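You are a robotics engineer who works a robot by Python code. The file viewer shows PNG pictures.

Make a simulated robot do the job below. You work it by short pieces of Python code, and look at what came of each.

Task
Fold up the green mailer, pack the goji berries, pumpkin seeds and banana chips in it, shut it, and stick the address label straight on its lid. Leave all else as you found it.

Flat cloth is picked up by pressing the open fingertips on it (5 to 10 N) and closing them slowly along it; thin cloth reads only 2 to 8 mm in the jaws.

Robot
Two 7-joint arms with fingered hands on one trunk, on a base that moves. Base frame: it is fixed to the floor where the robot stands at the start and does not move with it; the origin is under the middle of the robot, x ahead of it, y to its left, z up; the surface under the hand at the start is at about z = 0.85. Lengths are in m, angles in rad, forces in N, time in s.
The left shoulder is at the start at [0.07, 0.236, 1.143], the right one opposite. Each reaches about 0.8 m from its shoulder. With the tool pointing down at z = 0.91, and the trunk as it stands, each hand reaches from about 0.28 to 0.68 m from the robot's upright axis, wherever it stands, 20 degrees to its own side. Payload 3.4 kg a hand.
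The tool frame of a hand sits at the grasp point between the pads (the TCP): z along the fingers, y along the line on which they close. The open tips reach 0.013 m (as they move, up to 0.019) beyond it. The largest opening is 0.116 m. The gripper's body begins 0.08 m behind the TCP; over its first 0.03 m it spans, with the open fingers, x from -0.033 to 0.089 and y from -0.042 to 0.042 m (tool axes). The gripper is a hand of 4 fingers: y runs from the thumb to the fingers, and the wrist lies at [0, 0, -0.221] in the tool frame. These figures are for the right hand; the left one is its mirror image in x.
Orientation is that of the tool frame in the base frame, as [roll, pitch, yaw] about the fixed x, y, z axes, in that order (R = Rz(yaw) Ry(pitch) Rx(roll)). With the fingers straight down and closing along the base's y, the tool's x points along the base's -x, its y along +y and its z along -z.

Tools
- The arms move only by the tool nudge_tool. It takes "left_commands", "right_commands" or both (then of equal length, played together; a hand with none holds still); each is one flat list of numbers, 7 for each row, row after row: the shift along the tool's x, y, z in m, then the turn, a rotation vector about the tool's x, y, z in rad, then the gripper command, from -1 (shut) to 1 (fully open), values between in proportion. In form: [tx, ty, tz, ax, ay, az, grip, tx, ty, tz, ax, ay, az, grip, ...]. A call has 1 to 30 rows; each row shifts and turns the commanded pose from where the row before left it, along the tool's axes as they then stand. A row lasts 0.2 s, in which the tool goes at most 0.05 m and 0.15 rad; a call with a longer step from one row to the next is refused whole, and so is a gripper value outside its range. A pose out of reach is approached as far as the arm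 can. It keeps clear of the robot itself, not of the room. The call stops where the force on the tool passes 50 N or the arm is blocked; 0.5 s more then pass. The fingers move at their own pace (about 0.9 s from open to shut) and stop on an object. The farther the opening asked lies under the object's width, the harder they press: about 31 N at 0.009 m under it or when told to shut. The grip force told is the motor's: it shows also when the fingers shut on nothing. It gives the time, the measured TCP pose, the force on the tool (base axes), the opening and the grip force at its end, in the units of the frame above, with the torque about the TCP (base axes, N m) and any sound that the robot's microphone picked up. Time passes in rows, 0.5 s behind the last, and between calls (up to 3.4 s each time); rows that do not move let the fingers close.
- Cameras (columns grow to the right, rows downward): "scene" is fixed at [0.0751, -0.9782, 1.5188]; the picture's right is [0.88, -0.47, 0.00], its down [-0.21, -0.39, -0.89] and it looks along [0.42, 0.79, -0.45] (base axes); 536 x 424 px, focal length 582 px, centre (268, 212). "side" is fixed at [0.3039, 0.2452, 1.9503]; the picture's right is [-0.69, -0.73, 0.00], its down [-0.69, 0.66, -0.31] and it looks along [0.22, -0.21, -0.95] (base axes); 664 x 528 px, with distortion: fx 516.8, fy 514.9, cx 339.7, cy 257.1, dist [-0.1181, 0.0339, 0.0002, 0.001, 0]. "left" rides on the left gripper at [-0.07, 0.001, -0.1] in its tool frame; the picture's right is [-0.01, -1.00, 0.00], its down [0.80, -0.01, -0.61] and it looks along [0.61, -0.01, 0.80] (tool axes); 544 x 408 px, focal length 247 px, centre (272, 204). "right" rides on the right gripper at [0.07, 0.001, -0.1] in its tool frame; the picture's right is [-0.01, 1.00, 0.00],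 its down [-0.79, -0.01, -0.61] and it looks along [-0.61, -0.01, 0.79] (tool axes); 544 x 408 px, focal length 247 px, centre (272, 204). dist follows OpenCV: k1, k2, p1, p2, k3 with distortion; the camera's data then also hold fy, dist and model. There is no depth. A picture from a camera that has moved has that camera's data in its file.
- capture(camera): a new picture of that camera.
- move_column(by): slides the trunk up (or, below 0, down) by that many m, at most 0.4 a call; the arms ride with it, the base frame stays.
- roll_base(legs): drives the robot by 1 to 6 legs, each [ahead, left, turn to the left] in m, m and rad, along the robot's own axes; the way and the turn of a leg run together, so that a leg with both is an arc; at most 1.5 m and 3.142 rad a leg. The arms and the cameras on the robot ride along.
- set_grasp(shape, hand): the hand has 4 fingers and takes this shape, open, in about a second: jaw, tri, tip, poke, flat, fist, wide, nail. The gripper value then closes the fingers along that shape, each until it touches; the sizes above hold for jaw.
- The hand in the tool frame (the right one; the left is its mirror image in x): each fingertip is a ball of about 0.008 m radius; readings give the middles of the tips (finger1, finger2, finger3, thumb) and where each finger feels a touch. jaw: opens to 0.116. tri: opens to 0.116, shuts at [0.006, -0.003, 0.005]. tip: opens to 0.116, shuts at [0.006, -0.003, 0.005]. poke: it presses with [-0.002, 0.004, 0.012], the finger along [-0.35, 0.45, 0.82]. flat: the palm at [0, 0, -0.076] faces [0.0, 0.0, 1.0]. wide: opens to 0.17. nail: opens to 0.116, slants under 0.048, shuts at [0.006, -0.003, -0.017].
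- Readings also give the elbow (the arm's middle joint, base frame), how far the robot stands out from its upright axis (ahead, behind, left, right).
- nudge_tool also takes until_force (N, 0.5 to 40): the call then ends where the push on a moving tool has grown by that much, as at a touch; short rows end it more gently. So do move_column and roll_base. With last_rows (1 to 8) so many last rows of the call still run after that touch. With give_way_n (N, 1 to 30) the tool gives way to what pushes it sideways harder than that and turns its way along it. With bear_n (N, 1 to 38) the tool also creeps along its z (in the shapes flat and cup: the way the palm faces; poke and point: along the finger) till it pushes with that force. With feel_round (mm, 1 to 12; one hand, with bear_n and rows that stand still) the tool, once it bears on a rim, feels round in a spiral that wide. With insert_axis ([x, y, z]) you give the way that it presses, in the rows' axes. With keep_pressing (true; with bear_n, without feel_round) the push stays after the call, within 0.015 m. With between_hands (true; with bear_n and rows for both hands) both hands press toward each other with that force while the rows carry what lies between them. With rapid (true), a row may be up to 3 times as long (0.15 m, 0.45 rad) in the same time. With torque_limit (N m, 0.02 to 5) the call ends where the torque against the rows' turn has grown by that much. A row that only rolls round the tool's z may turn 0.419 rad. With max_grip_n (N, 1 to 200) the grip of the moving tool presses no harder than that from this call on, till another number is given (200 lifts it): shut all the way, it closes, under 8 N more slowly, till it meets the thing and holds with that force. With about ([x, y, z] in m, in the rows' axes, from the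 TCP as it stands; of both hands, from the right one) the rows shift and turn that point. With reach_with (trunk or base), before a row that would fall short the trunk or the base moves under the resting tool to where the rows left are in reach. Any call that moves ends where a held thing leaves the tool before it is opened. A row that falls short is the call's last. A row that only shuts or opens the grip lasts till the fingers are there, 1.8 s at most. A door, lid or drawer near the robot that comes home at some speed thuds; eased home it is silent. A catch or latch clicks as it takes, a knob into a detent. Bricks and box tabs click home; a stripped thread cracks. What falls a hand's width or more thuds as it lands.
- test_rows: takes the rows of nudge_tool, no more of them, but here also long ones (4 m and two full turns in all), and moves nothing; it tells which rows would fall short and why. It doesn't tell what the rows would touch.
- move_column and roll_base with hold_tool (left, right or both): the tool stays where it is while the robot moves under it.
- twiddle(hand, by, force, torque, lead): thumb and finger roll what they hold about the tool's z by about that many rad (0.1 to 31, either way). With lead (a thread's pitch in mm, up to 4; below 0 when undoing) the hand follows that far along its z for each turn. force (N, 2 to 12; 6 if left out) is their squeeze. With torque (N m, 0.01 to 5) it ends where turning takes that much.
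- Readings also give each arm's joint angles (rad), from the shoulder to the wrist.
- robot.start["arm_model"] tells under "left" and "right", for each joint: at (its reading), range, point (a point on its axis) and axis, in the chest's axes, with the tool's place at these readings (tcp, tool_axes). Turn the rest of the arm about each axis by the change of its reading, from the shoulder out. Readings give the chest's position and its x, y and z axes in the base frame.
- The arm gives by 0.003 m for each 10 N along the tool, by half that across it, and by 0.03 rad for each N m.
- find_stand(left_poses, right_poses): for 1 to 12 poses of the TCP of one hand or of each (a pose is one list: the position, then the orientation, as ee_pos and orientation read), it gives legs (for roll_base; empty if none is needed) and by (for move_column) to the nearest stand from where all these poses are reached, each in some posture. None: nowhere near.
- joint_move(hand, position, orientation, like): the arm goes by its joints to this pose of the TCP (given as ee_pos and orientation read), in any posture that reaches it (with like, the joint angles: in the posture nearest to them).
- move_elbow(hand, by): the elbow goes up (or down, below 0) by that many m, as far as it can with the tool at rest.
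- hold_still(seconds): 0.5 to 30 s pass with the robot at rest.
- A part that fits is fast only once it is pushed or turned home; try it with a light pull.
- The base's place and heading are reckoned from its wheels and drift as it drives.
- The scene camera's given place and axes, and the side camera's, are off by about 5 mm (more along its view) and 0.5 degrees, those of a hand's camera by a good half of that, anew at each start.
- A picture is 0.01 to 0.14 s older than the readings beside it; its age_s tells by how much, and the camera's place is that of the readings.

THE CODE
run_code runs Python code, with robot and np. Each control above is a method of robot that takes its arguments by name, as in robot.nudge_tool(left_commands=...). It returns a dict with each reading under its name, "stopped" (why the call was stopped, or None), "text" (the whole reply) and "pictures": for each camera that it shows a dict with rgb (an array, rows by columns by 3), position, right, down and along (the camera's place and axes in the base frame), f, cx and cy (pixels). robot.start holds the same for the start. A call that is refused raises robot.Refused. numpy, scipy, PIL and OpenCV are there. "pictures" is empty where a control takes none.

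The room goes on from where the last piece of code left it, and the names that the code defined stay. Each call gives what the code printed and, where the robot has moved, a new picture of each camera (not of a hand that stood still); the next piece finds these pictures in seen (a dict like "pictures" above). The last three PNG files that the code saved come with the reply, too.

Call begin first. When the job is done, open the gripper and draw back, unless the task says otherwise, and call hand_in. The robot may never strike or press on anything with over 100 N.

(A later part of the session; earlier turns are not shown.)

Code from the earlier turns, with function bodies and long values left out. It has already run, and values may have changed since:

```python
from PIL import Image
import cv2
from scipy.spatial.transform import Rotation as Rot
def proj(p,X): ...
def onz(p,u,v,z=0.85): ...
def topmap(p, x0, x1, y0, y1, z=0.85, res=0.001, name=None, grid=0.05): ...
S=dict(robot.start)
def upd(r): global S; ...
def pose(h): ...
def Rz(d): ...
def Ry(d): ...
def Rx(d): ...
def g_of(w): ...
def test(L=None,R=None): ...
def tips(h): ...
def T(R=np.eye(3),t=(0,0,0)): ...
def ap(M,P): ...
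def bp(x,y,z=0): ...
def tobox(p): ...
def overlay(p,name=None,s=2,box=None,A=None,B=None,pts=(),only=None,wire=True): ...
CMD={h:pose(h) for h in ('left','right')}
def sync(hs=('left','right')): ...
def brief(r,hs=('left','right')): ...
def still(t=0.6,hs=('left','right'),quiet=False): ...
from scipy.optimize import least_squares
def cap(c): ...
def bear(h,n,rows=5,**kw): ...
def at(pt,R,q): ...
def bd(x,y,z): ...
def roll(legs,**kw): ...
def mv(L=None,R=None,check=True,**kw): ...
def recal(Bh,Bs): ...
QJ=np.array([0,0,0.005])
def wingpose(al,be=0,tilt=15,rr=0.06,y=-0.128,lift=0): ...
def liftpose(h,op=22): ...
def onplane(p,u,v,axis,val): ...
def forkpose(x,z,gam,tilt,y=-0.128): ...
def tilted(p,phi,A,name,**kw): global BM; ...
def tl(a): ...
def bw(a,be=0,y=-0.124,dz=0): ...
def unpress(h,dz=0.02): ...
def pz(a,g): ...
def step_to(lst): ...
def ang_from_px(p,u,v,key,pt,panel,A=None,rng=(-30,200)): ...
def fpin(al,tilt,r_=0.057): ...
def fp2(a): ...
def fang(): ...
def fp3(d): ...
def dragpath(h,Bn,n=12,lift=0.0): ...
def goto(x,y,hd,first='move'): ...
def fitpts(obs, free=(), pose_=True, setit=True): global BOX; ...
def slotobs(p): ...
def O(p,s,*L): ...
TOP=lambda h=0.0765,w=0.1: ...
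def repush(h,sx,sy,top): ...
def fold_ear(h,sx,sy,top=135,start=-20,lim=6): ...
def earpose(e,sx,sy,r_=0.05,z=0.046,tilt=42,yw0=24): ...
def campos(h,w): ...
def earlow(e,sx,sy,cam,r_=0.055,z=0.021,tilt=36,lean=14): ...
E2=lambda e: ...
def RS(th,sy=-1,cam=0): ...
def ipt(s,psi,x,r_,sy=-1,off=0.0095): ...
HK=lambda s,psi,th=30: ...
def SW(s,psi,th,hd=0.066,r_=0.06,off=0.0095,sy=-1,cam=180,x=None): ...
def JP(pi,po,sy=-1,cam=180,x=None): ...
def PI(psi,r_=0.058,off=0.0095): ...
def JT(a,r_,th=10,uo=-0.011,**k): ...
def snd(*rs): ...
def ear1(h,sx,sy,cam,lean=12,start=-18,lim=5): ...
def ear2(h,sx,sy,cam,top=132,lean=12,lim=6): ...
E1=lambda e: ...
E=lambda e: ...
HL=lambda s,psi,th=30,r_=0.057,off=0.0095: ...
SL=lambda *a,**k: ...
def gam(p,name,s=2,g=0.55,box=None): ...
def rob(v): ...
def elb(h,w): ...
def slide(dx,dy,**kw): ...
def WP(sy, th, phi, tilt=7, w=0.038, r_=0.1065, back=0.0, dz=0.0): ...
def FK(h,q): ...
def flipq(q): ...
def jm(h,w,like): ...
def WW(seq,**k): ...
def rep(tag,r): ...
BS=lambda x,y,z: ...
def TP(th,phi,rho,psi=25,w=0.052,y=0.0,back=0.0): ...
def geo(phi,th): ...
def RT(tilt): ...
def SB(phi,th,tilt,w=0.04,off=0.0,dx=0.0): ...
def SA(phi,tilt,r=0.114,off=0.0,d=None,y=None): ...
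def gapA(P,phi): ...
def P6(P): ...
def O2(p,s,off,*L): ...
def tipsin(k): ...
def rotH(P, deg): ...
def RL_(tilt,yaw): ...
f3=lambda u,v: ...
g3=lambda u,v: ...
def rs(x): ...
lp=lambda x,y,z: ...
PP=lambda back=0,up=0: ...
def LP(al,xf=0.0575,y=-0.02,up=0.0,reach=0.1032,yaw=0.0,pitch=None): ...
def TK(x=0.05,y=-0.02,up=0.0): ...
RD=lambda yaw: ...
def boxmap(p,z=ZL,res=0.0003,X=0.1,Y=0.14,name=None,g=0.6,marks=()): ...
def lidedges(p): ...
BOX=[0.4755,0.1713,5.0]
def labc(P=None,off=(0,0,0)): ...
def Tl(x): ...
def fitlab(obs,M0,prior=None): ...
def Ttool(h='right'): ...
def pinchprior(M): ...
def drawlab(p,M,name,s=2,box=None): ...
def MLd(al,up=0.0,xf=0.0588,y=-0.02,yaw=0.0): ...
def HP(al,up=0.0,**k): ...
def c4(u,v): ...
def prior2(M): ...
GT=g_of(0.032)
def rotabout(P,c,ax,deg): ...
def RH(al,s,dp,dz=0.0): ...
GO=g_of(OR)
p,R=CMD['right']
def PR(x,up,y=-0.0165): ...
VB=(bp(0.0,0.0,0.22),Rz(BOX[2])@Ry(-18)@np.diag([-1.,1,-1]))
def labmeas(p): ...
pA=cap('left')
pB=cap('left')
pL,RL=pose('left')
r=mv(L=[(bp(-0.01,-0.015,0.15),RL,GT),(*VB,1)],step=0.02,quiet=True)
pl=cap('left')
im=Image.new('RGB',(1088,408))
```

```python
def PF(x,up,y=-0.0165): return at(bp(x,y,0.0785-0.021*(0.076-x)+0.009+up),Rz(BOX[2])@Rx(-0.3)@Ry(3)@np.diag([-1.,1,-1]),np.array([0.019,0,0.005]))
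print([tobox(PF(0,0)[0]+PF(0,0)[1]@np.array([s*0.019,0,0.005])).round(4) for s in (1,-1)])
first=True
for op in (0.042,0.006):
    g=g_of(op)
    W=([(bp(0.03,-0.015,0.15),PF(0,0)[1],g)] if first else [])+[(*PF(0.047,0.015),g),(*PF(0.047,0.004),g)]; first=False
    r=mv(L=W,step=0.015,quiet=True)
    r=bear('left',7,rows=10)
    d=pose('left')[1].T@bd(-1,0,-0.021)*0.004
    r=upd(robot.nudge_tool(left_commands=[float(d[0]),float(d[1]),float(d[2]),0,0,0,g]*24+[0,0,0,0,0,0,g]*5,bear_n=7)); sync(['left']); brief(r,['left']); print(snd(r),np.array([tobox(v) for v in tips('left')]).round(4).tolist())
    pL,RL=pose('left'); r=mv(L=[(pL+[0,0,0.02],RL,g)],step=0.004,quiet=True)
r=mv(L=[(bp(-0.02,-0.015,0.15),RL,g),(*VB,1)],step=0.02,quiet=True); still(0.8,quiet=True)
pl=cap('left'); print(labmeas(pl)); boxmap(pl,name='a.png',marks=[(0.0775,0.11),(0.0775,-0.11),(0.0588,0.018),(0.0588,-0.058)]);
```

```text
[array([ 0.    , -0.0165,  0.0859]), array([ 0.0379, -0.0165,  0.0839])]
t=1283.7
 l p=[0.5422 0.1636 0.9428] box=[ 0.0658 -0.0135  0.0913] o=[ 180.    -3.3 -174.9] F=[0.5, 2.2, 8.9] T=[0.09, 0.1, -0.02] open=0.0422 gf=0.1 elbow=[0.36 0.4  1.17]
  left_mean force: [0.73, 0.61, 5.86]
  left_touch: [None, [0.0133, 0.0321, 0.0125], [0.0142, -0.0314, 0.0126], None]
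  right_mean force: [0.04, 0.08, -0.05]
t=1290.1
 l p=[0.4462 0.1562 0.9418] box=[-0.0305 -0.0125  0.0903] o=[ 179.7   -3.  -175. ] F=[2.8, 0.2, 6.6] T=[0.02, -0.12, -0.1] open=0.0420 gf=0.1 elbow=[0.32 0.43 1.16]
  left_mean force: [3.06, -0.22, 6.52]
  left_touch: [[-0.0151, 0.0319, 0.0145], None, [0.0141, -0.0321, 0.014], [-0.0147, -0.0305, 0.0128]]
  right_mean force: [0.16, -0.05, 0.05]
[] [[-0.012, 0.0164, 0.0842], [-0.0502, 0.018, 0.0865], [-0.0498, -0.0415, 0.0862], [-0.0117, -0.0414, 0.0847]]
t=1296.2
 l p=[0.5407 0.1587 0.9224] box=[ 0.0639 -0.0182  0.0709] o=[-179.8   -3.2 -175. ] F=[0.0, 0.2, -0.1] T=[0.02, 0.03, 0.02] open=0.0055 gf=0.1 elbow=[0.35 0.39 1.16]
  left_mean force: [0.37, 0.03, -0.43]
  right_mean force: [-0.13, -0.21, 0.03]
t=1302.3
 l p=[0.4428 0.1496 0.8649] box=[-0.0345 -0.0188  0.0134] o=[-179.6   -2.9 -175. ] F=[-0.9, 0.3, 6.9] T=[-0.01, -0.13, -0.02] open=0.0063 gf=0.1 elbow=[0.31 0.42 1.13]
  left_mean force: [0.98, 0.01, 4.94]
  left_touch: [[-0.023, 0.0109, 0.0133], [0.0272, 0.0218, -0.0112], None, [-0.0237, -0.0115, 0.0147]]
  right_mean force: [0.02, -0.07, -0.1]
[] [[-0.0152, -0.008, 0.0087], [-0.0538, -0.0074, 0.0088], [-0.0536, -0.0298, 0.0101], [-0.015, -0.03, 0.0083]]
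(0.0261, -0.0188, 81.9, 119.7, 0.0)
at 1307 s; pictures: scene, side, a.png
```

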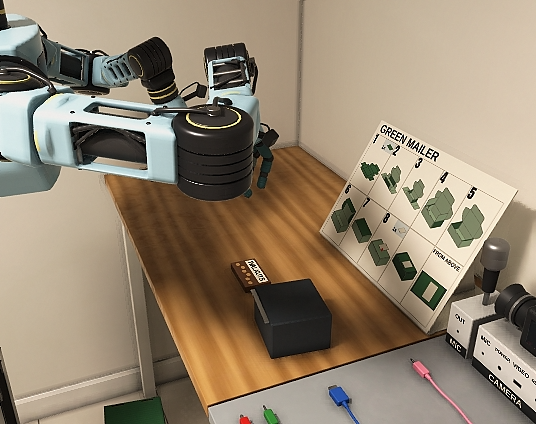

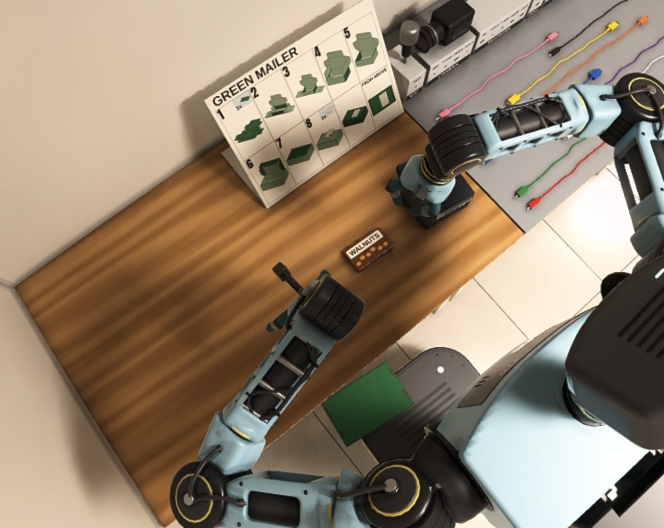

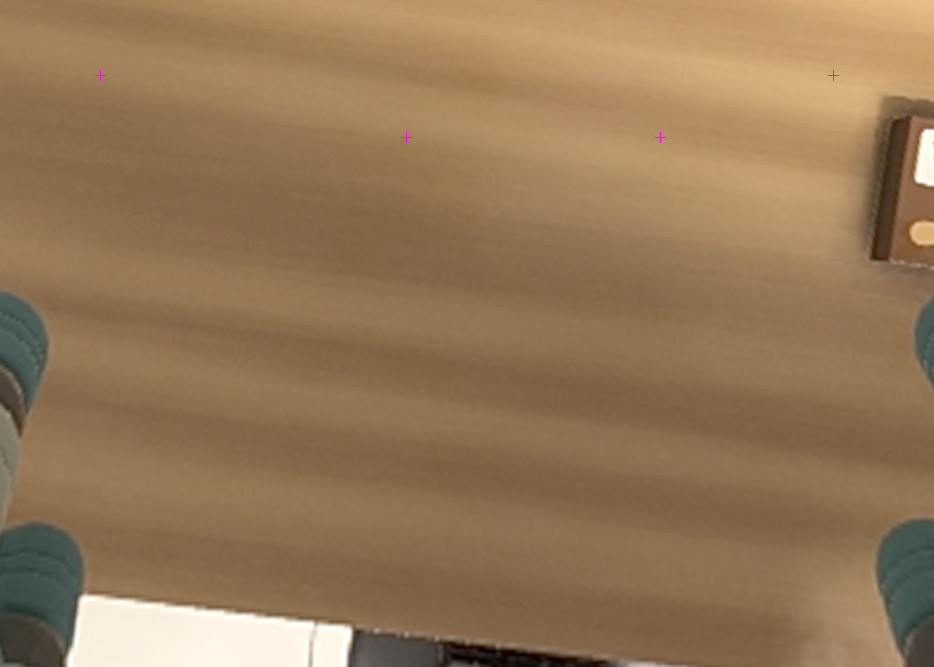

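```python
print(snd(r)); print(S['robot x, y, heading'],S['chest position'],S['stands out'])
pd=cap('side'); ps=cap('scene'); pl=cap('left'); pr=cap('right')
overlay(pd,'a.png',6,box=(300,330,480,480),wire=False); overlay(pl,'b.png',2,wire=False); overlay(pr,'c.png',2,wire=False)
print([k for k in robot.start.keys()]); print({k:v for k,v in robot.start['arm_model'].items() if k not in('left','right')})
print(robot.start['text'][:3000])
```

```text
[]
[0.0703, 0.0331, -0.084] [0.0769, 0.0295, 1.3058] [0.493, 0.263, 0.509, 0.461]
['stopped', 'text', 'time', 'left_ee_pos', 'left_orientation', 'left_wrist_force', 'left_torque', 'left_opening', 'left_gripper_force', 'left_shape', 'left_fingertips', 'left_joint angles', 'left_elbow', 'right_ee_pos', 'right_orientation', 'right_wrist_force', 'right_torque', 'right_opening', 'right_gripper_force', 'right_shape', 'right_fingertips', 'right_joint angles', 'right_elbow', 'trunk travel left (down, up)', 'robot x, y, heading', 'stands out', 'chest position', 'chest axes', 'pictures', 'arm_model']
{}
time: 0.0
left_ee_pos: [0.4655, 0.2322, 1.1059]
left_orientation: [3.141, -0.001, -3.141]
left_wrist_force: [0.3, -0.9, 0.4]
left_torque: [-0.02, 0.0, -0.02]
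left_opening: 0.1161
left_gripper_force: 0.1
left_shape: jaw
left_fingertips: [[-0.0183, 0.0665, 0.0045], [0.0193, 0.0665, 0.0048], [0.0184, -0.0653, 0.0046], [-0.0185, -0.0657, 0.0048]]
left_joint angles: [1.784, 0.843, -1.271, 1.648, -1.379, 2.011, -0.702]
left_elbow: [0.2644, 0.4205, 1.1933]
right_ee_pos: [0.4494, -0.2066, 1.0798]
right_orientation: [-3.141, -0.003, 3.141]
right_wrist_force: [-0.2, 0.6, 0.1]
right_torque: [0.05, 0.0, 0.02]
right_opening: 0.1159
right_gripper_force: 0.0
right_shape: jaw
right_fingertips: [[0.0185, 0.0661, 0.0055], [-0.0187, 0.0664, 0.0049], [-0.0186, -0.0658, 0.0051], [0.019, -0.0659, 0.0047]]
right_joint angles: [1.637, 0.827, -1.157, 1.778, -1.422, 2.011, 2.564]
right_elbow: [0.2738, -0.4213, 1.168]
trunk travel left (down, up): [-0.65, 0.29]
robot x, y, heading: [-0.0003, -0.0014, 0.003]
stands out: [0.562, 0.263, 0.494, 0.493]
chest position: [0.0038, -0.001, 1.1435]
chest axes: [[1.0, 0.0, -0.0029], [0.0, 1.0, -0.0001], [0.0029, 0.0001, 1.0]]
at 1307 s; pictures: a.png, b.png, c.png
```

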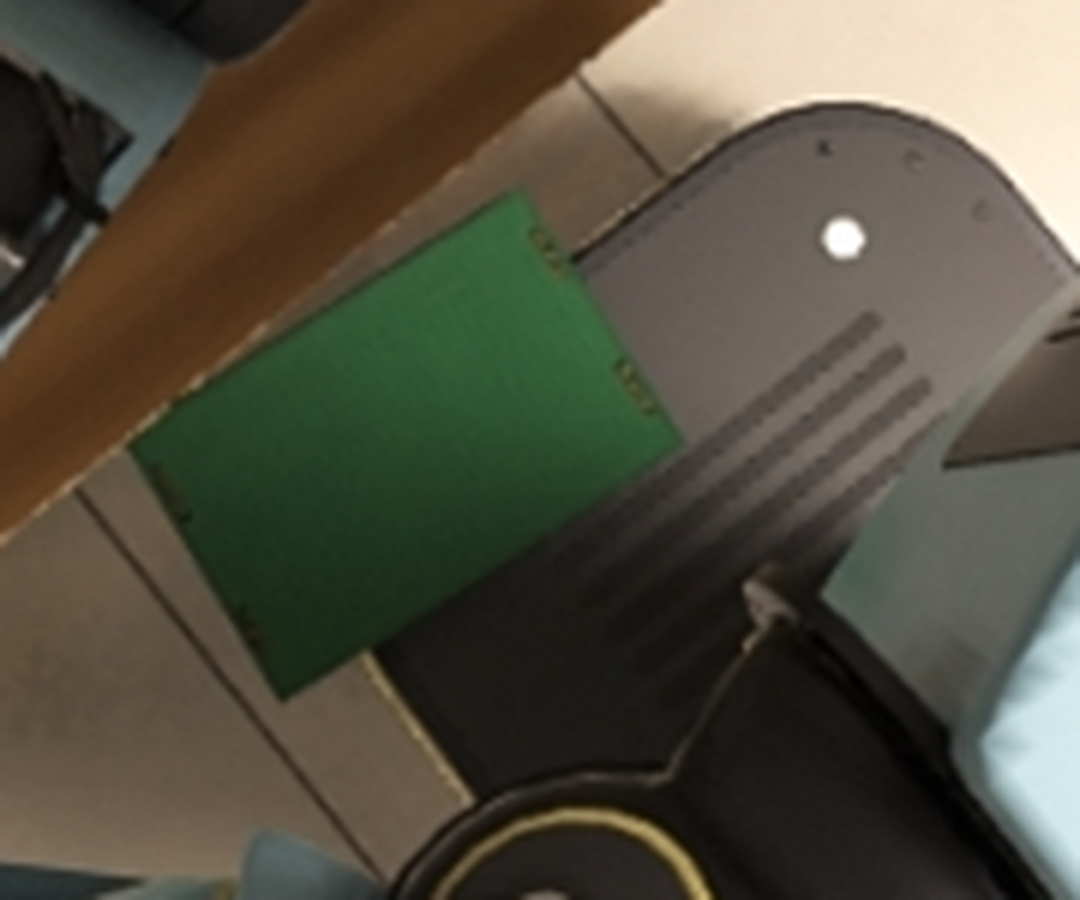

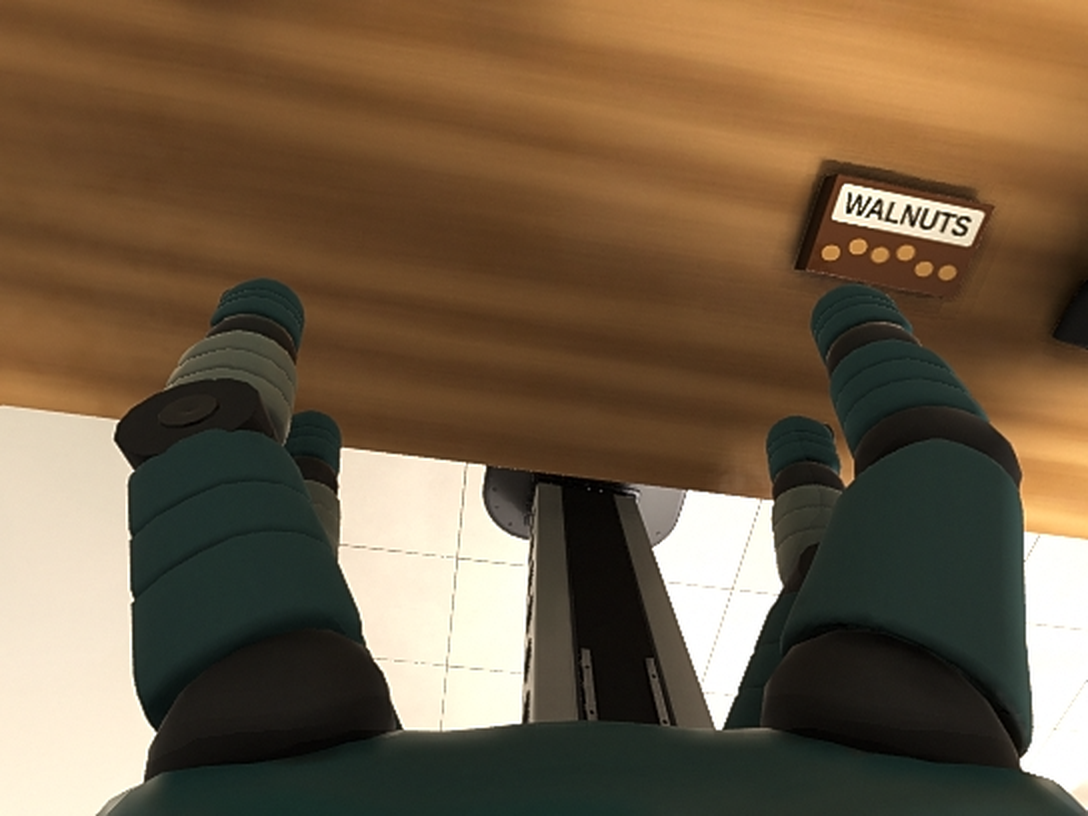

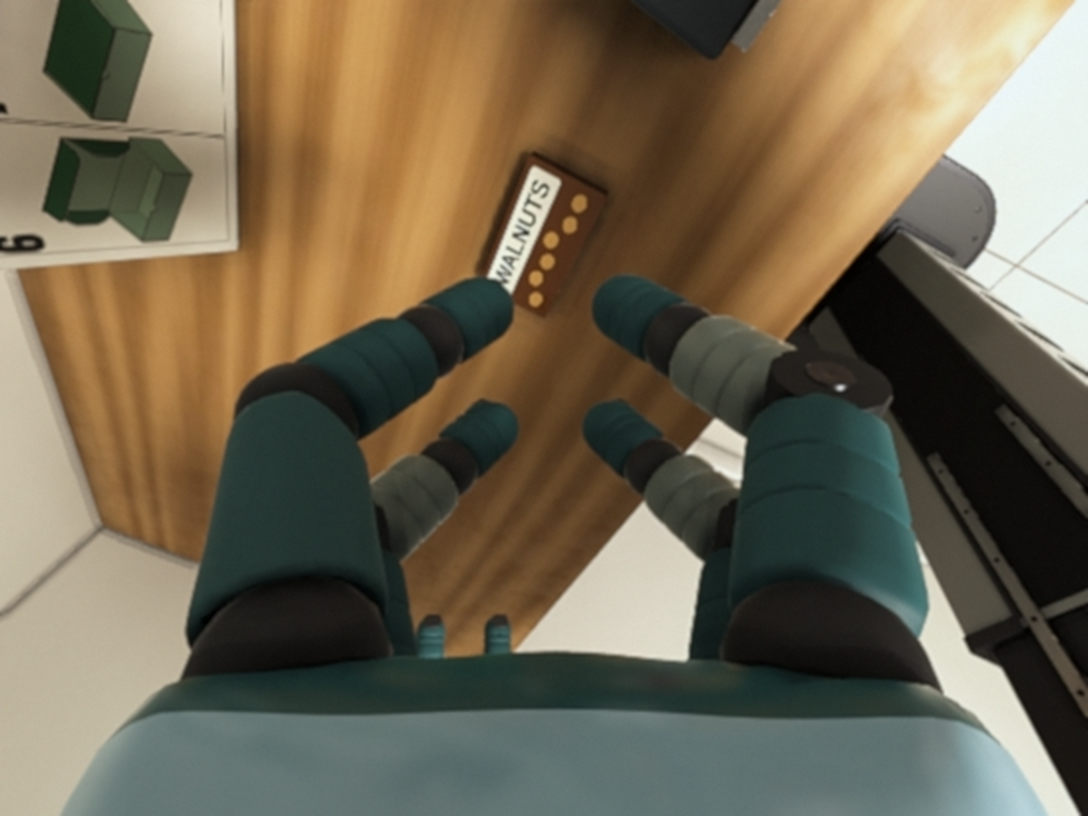

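```python
overlay(ps,'a.png',8,box=(80,370,200,424),wire=False)
cs=[(128,445),(522,188),(685,437),(284,701)]
def fitrect(obs,x0,L=0.245,Wd=0.156):
    def rs(x):
        M=T(Rot.from_rotvec(x[3:]).as_matrix(),x[:3]); return np.concatenate([proj(p,ap(M,np.array([s[0]*Wd/2,s[1]*L/2,0])))-uv for p,uv,s in obs])
    s=least_squares(rs,x0); print(s.x[:3].round(4),np.degrees(s.x[3:]).round(1),s.fun.round(1)); return s.x
ob=[(pd,np.array(c)/6+[300,330],s) for c,s in zip(cs,[(1,1),(1,-1),(-1,-1),(-1,1)])]
x=fitrect(ob,[0.3,0.2,0.33,0,0,0])
for n,c in (('front edge',(580,258)),('front edge',(665,180)),('left edge',(368,652)),('left edge',(470,800)),('lamp',(843,237))):
    for z in (0.25,): print(n,onz(pd,c[0]/6+300,c[1]/6+330,z).round(3))
print(onz(pd,381,416,0.26), S['trunk travel left (down, up)'])
VD=(np.array([0.27,0.27,1.02]),Rz(0)@Ry(-20)@np.diag([-1.,1,-1]))
t=test(L=[(np.array([0.36,0.26,1.05]),VD[1],1),(*VD,1)])
```

```text
[0.2837 0.1495 0.2993] [ -3.9  12.1 -10.7] [ 0.3 -0.4 -0.4  0.2  0.3 -0.1 -0.1  0.3]
front edge [0.289 0.01  0.25 ]
front edge [ 0.287 -0.053  0.25 ]
left edge [0.217 0.235 0.25 ]
left edge [0.126 0.248 0.25 ]
lamp [ 0.199 -0.103  0.25 ]
[0.2256 0.1423 0.26  ] [-0.813, 0.127]
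left hand would fall short: row 1, 2 (row 1: joint 4, 7 at its end (1 is at the shoulder); short by 0.117 m and 0.087 rad; the last pose is in reach with the trunk moved by -0.35 m; with reach_with the robot looks for a place from which the rows are in reach)
left fingertips at the last pose, as now bent (base frame): [[0.29, 0.337, 1.02], [0.254, 0.338, 1.007], [0.254, 0.205, 1.007], [0.29, 0.205, 1.021]]
at 1307 s; pictures: scene, side, a.png
```

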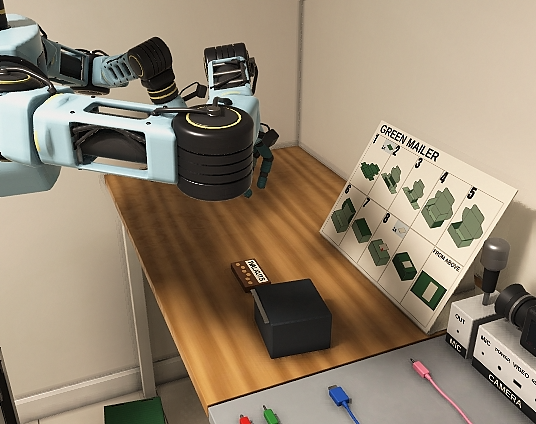

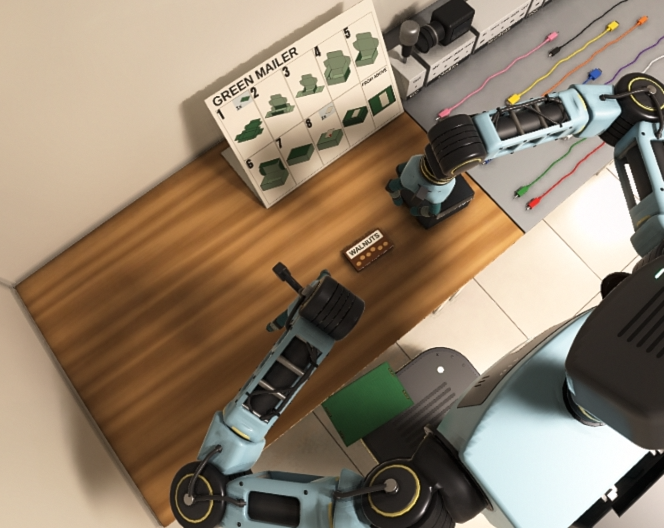

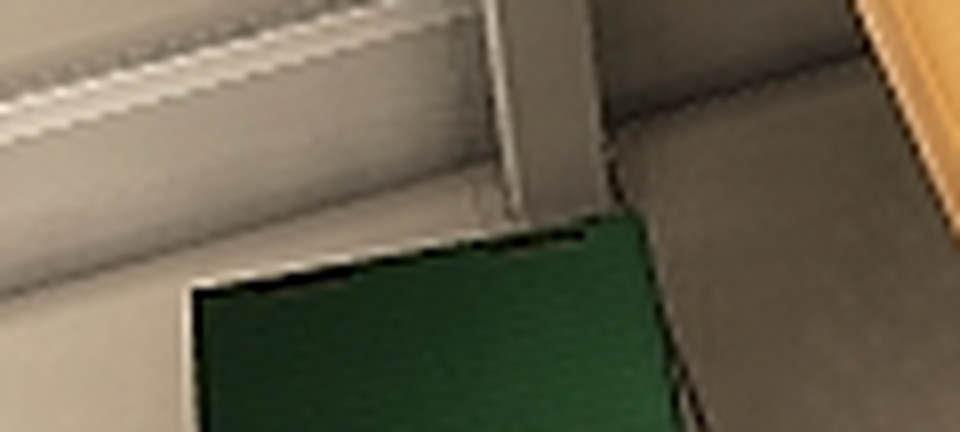

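```python
ob2=ob+[(ps,np.array([192,290])/8+[80,370],(-1,1)),(ps,np.array([637,210])/8+[80,370],(1,1))]
x=fitrect(ob2,[0.3,0.2,0.33,0,0,0]); MF=T(Rot.from_rotvec(x[3:]).as_matrix(),x[:3])
X,Y,Hh=S['robot x, y, heading']; torob=lambda p:Rz(-np.degrees(S['robot x, y, heading'][2]))@(np.array(p)-[S['robot x, y, heading'][0],S['robot x, y, heading'][1],0])
print('box corners in robot frame',[torob(ap(MF,np.array([a*0.078,b*0.1225,0]))).round(3) for a,b in [(1,1),(1,-1),(-1,-1),(-1,1)]],torob(x[:3]).round(3))
for z in (0.2,0.22,0.24):
    print(z,[torob(onz(pd,c[0]/6+300,c[1]/6+330,z)).round(3)[:2] for c in ((580,258),(665,180),(850,100),(1000,180),(368,652),(470,800))],torob(onz(pd,381,416,z+0.01)).round(3))
topmap(pd,0.0,0.45,-0.25,0.35,z=0.22,res=0.0007,name='a.png');
```

```text
[0.2841 0.1492 0.3172] [  4.8   2.6 -10.6] [-1.  -1.6 -0.5 -0.3  0.4  0.4  0.3  0.5 -1.4  0.1  0.5  0.2]
box corners in robot frame [array([0.293, 0.247, 0.323]), array([0.268, 0.005, 0.304]), array([0.113, 0.02 , 0.312]), array([0.138, 0.263, 0.331])] [0.203 0.134 0.317]
0.2 [array([ 0.22 , -0.012]), array([ 0.224, -0.077]), array([ 0.193, -0.189]), array([ 0.106, -0.226]), array([0.127, 0.213]), array([0.033, 0.218])] [0.144 0.118 0.21 ]
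0.22 [array([ 0.22 , -0.009]), array([ 0.224, -0.073]), array([ 0.194, -0.184]), array([ 0.107, -0.22 ]), array([0.128, 0.213]), array([0.035, 0.218])] [0.144 0.12  0.23 ]
0.24 [array([ 0.22 , -0.006]), array([ 0.224, -0.07 ]), array([ 0.194, -0.179]), array([ 0.109, -0.215]), array([0.129, 0.214]), array([0.037, 0.219])] [0.145 0.121 0.25 ]
at 1307 s; pictures: a.png
```

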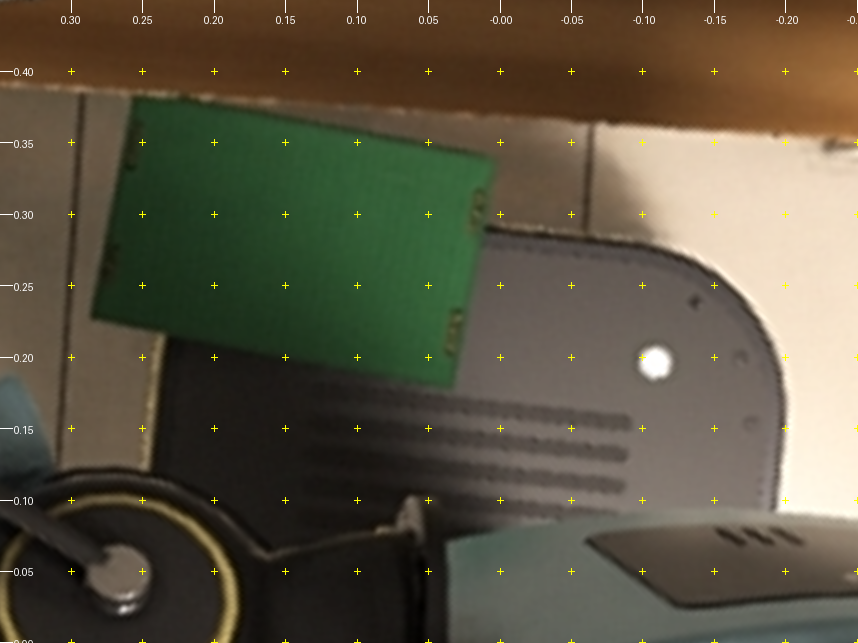

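```python
t0=S['time']; r=roll([[-0.03,0,0]],until_force=30); print(r['time']-t0,snd(r))
pd=cap('side'); topmap(pd,0.0,0.45,-0.25,0.35,z=0.317,res=0.0007,name='a.png');
```

```text
robot [0.0475, 0.0291, -0.075] [0.493, 0.263, 0.509, 0.461] None
1.400000000000091 []
at 1309 s; pictures: scene, right, left, side, a.png
```

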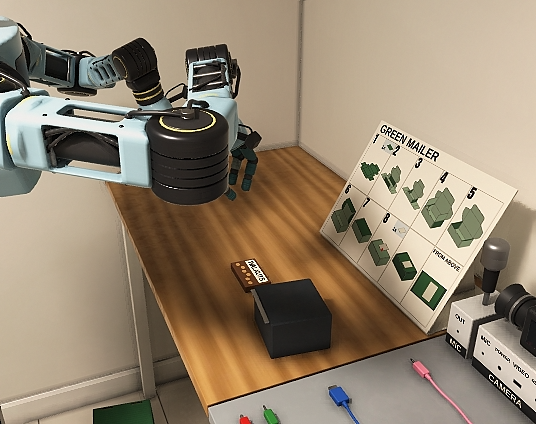

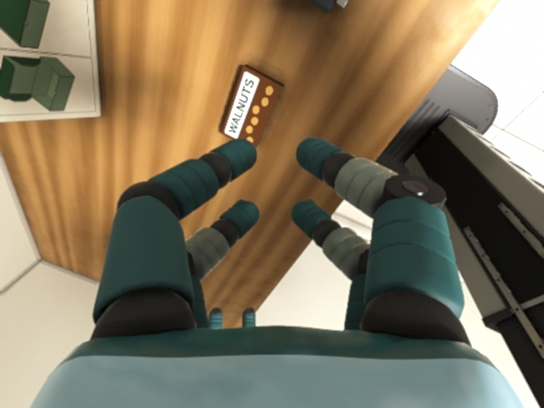

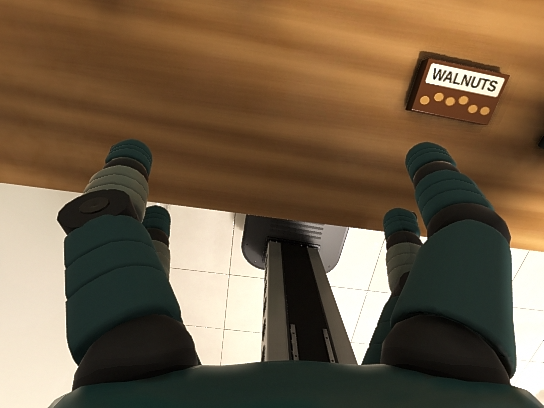

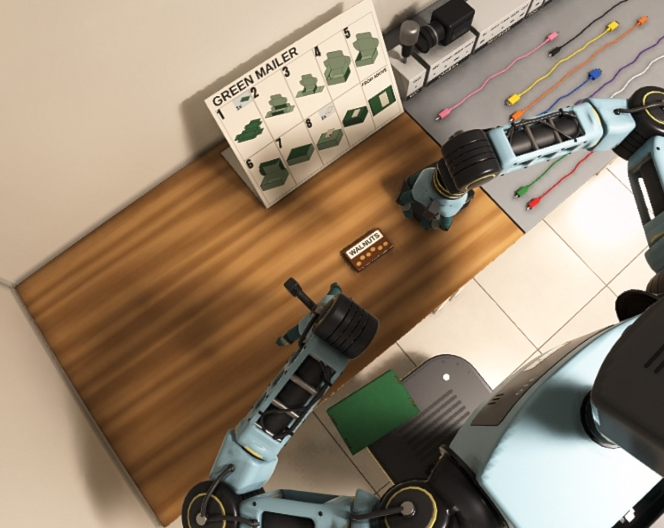

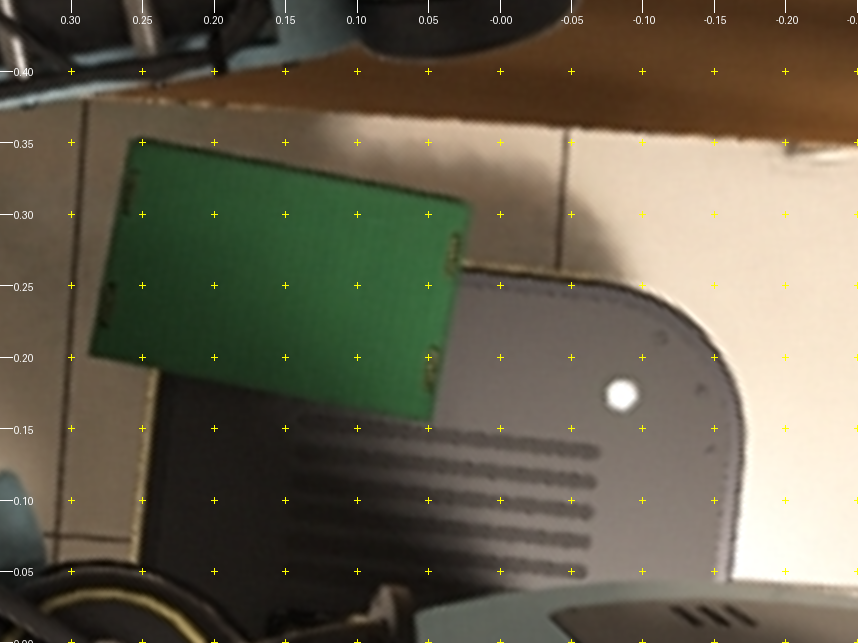

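```python
r=roll([[-0.12,0,0]],until_force=30); print(snd(r)); pd1=cap('side')
topmap(pd1,-0.12,0.33,-0.25,0.35,z=0.317,res=0.0007,name='a.png');
```

```text
robot [-0.0782, 0.0407, -0.086] [0.493, 0.263, 0.509, 0.461] None
[]
at 1313 s; pictures: scene, right, left, side, a.png
```

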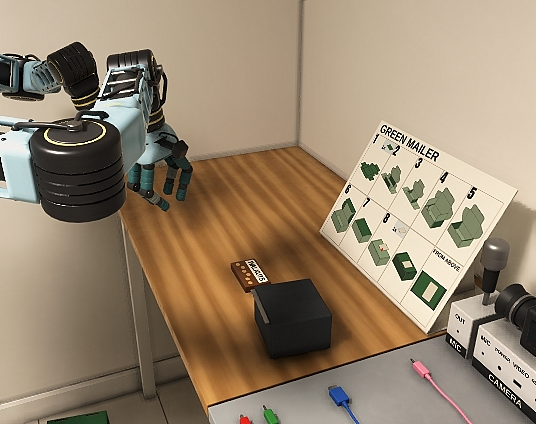

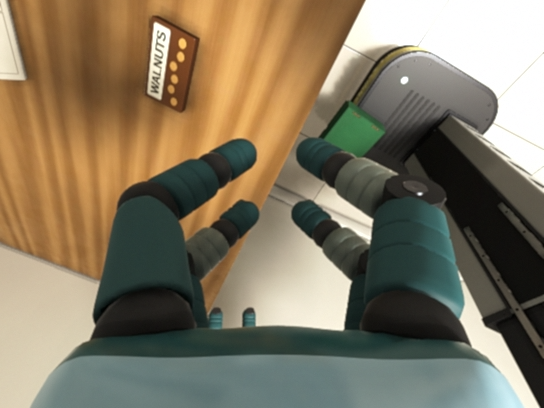

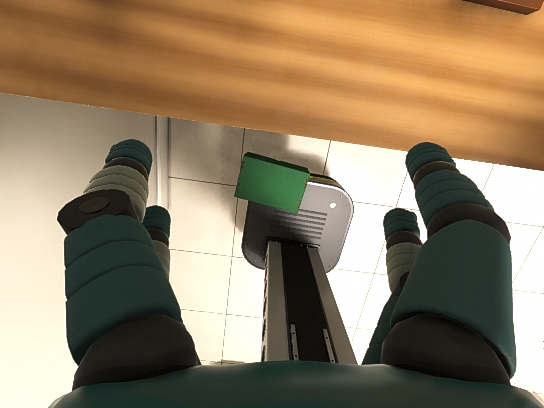

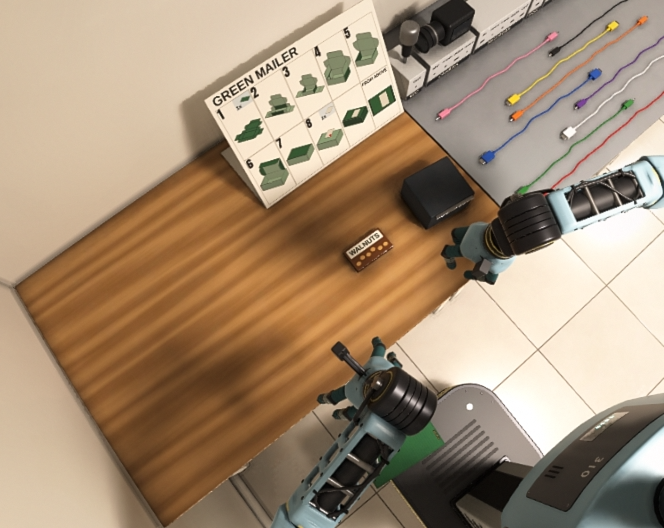

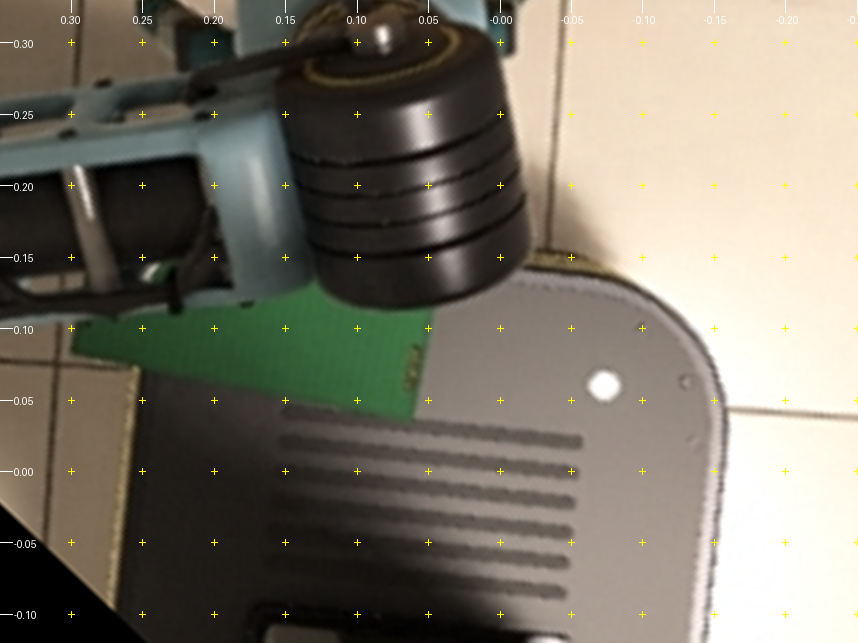

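```python
pl0=cap('left')
r=roll([[-0.15,0,0]],until_force=30); print(snd(r))
r=roll([[-0.15,-0.10,0]],until_force=30); print(snd(r))
pl=cap('left'); im=Image.new('RGB',(1200,600)); 
for i,p in enumerate((pl0,pl)): im.paste(Image.fromarray(p['rgb']).crop((215,130,365,280)).resize((600,600),Image.LANCZOS),(600*i,0))
im.save('a.png')
```

```text
robot [-0.231, 0.0541, -0.08] [0.493, 0.263, 0.509, 0.461] None
[]
robot [-0.3938, -0.0335, -0.072] [0.493, 0.263, 0.509, 0.461] None
[]
at 1322 s; pictures: scene, right, left, side, a.png
```

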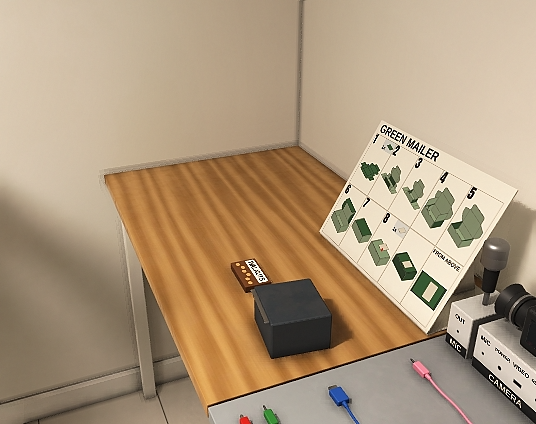

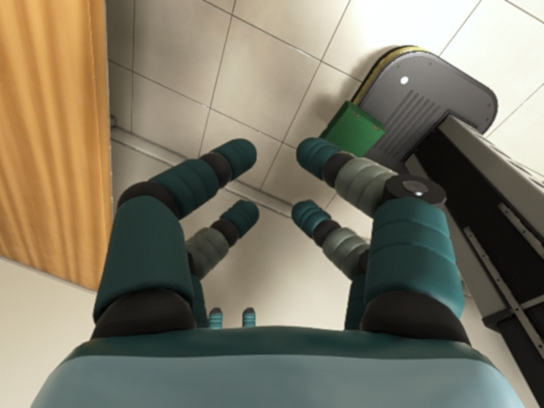

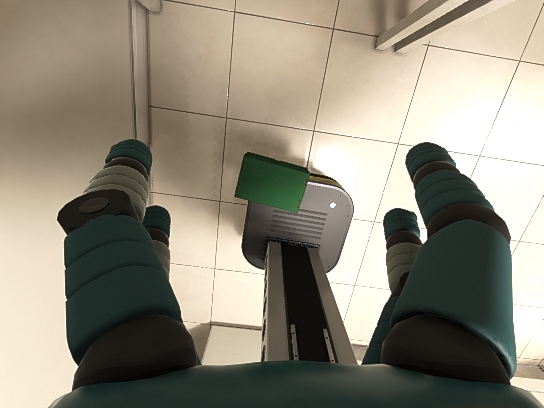

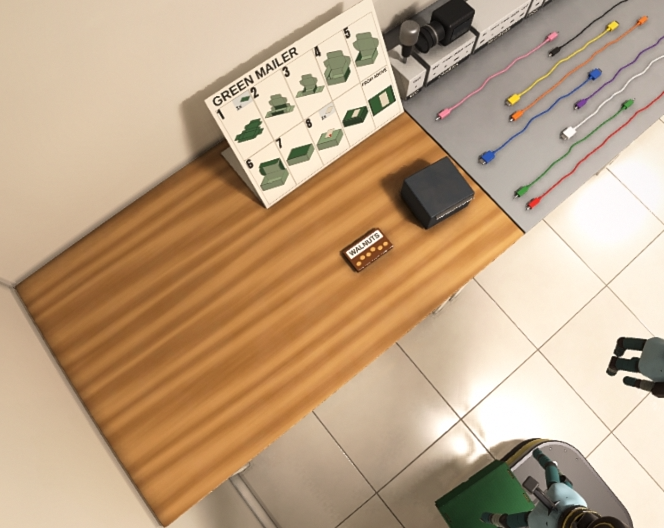

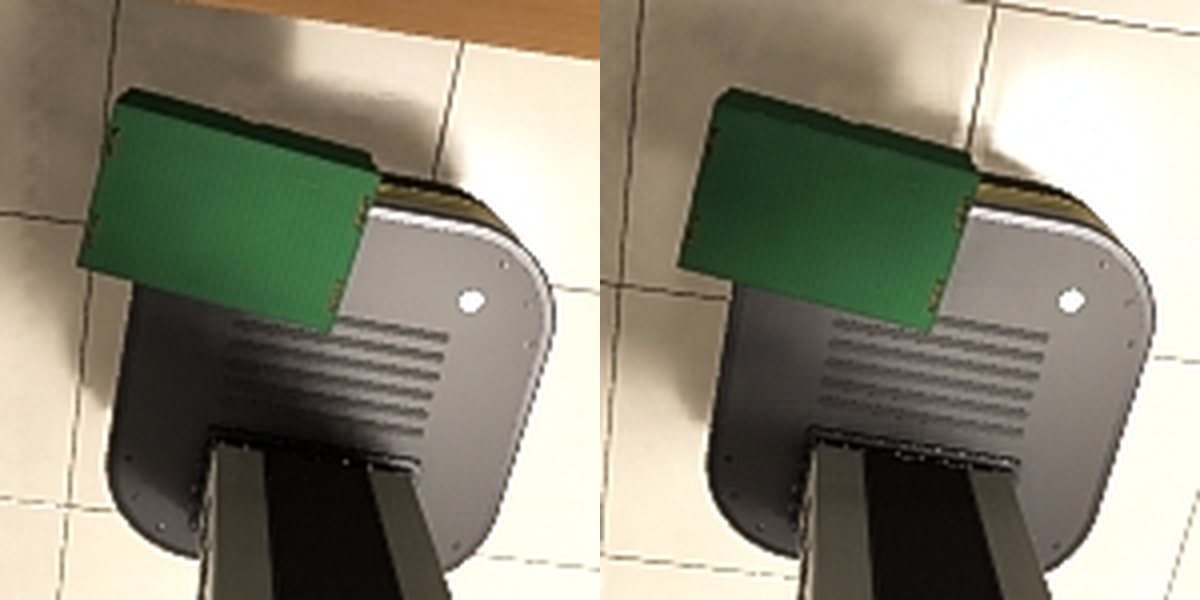

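```python
for by in (-0.3,-0.22):
    r=upd(robot.move_column(by=by)); print(r['stopped'],snd(r))
r=still(0.8); sync(); print(S['chest position'],S['trunk travel left (down, up)'])
pl=cap('left'); pr=cap('right'); gam(pl,'a.png',2,0.7); gam(pr,'b.png',2,0.7)
```

```text
None []
None []
t=1330.3
 l p=[0.0054 0.1112 0.5507] box=[-0.4735 -0.0189 -0.3008] o=[ 180.    17.6 -174.5] F=[0.3, -0.1, -0.4] T=[-0.01, -0.01, 0.01] open=0.1152 gf=0.0 elbow=[-0.14  0.39  0.67]
 r p=[ 0.0356 -0.1598  0.5796] box=[-0.4671 -0.2915 -0.2719] o=[-169.8    0.1  -69.1] F=[-1.1, 0.3, 0.2] T=[-0.01, -0.04, 0.0] open=0.0193 gf=0.1 elbow=[-0.13 -0.45  0.77]
  left_mean force: [0.11, -0.06, -0.21]
  right_mean force: [0.06, 0.03, -0.23]
[-0.3909, -0.0321, 0.7863] [-0.293, 0.647]
at 1330 s; pictures: scene, right, left, side, a.png, b.png
```

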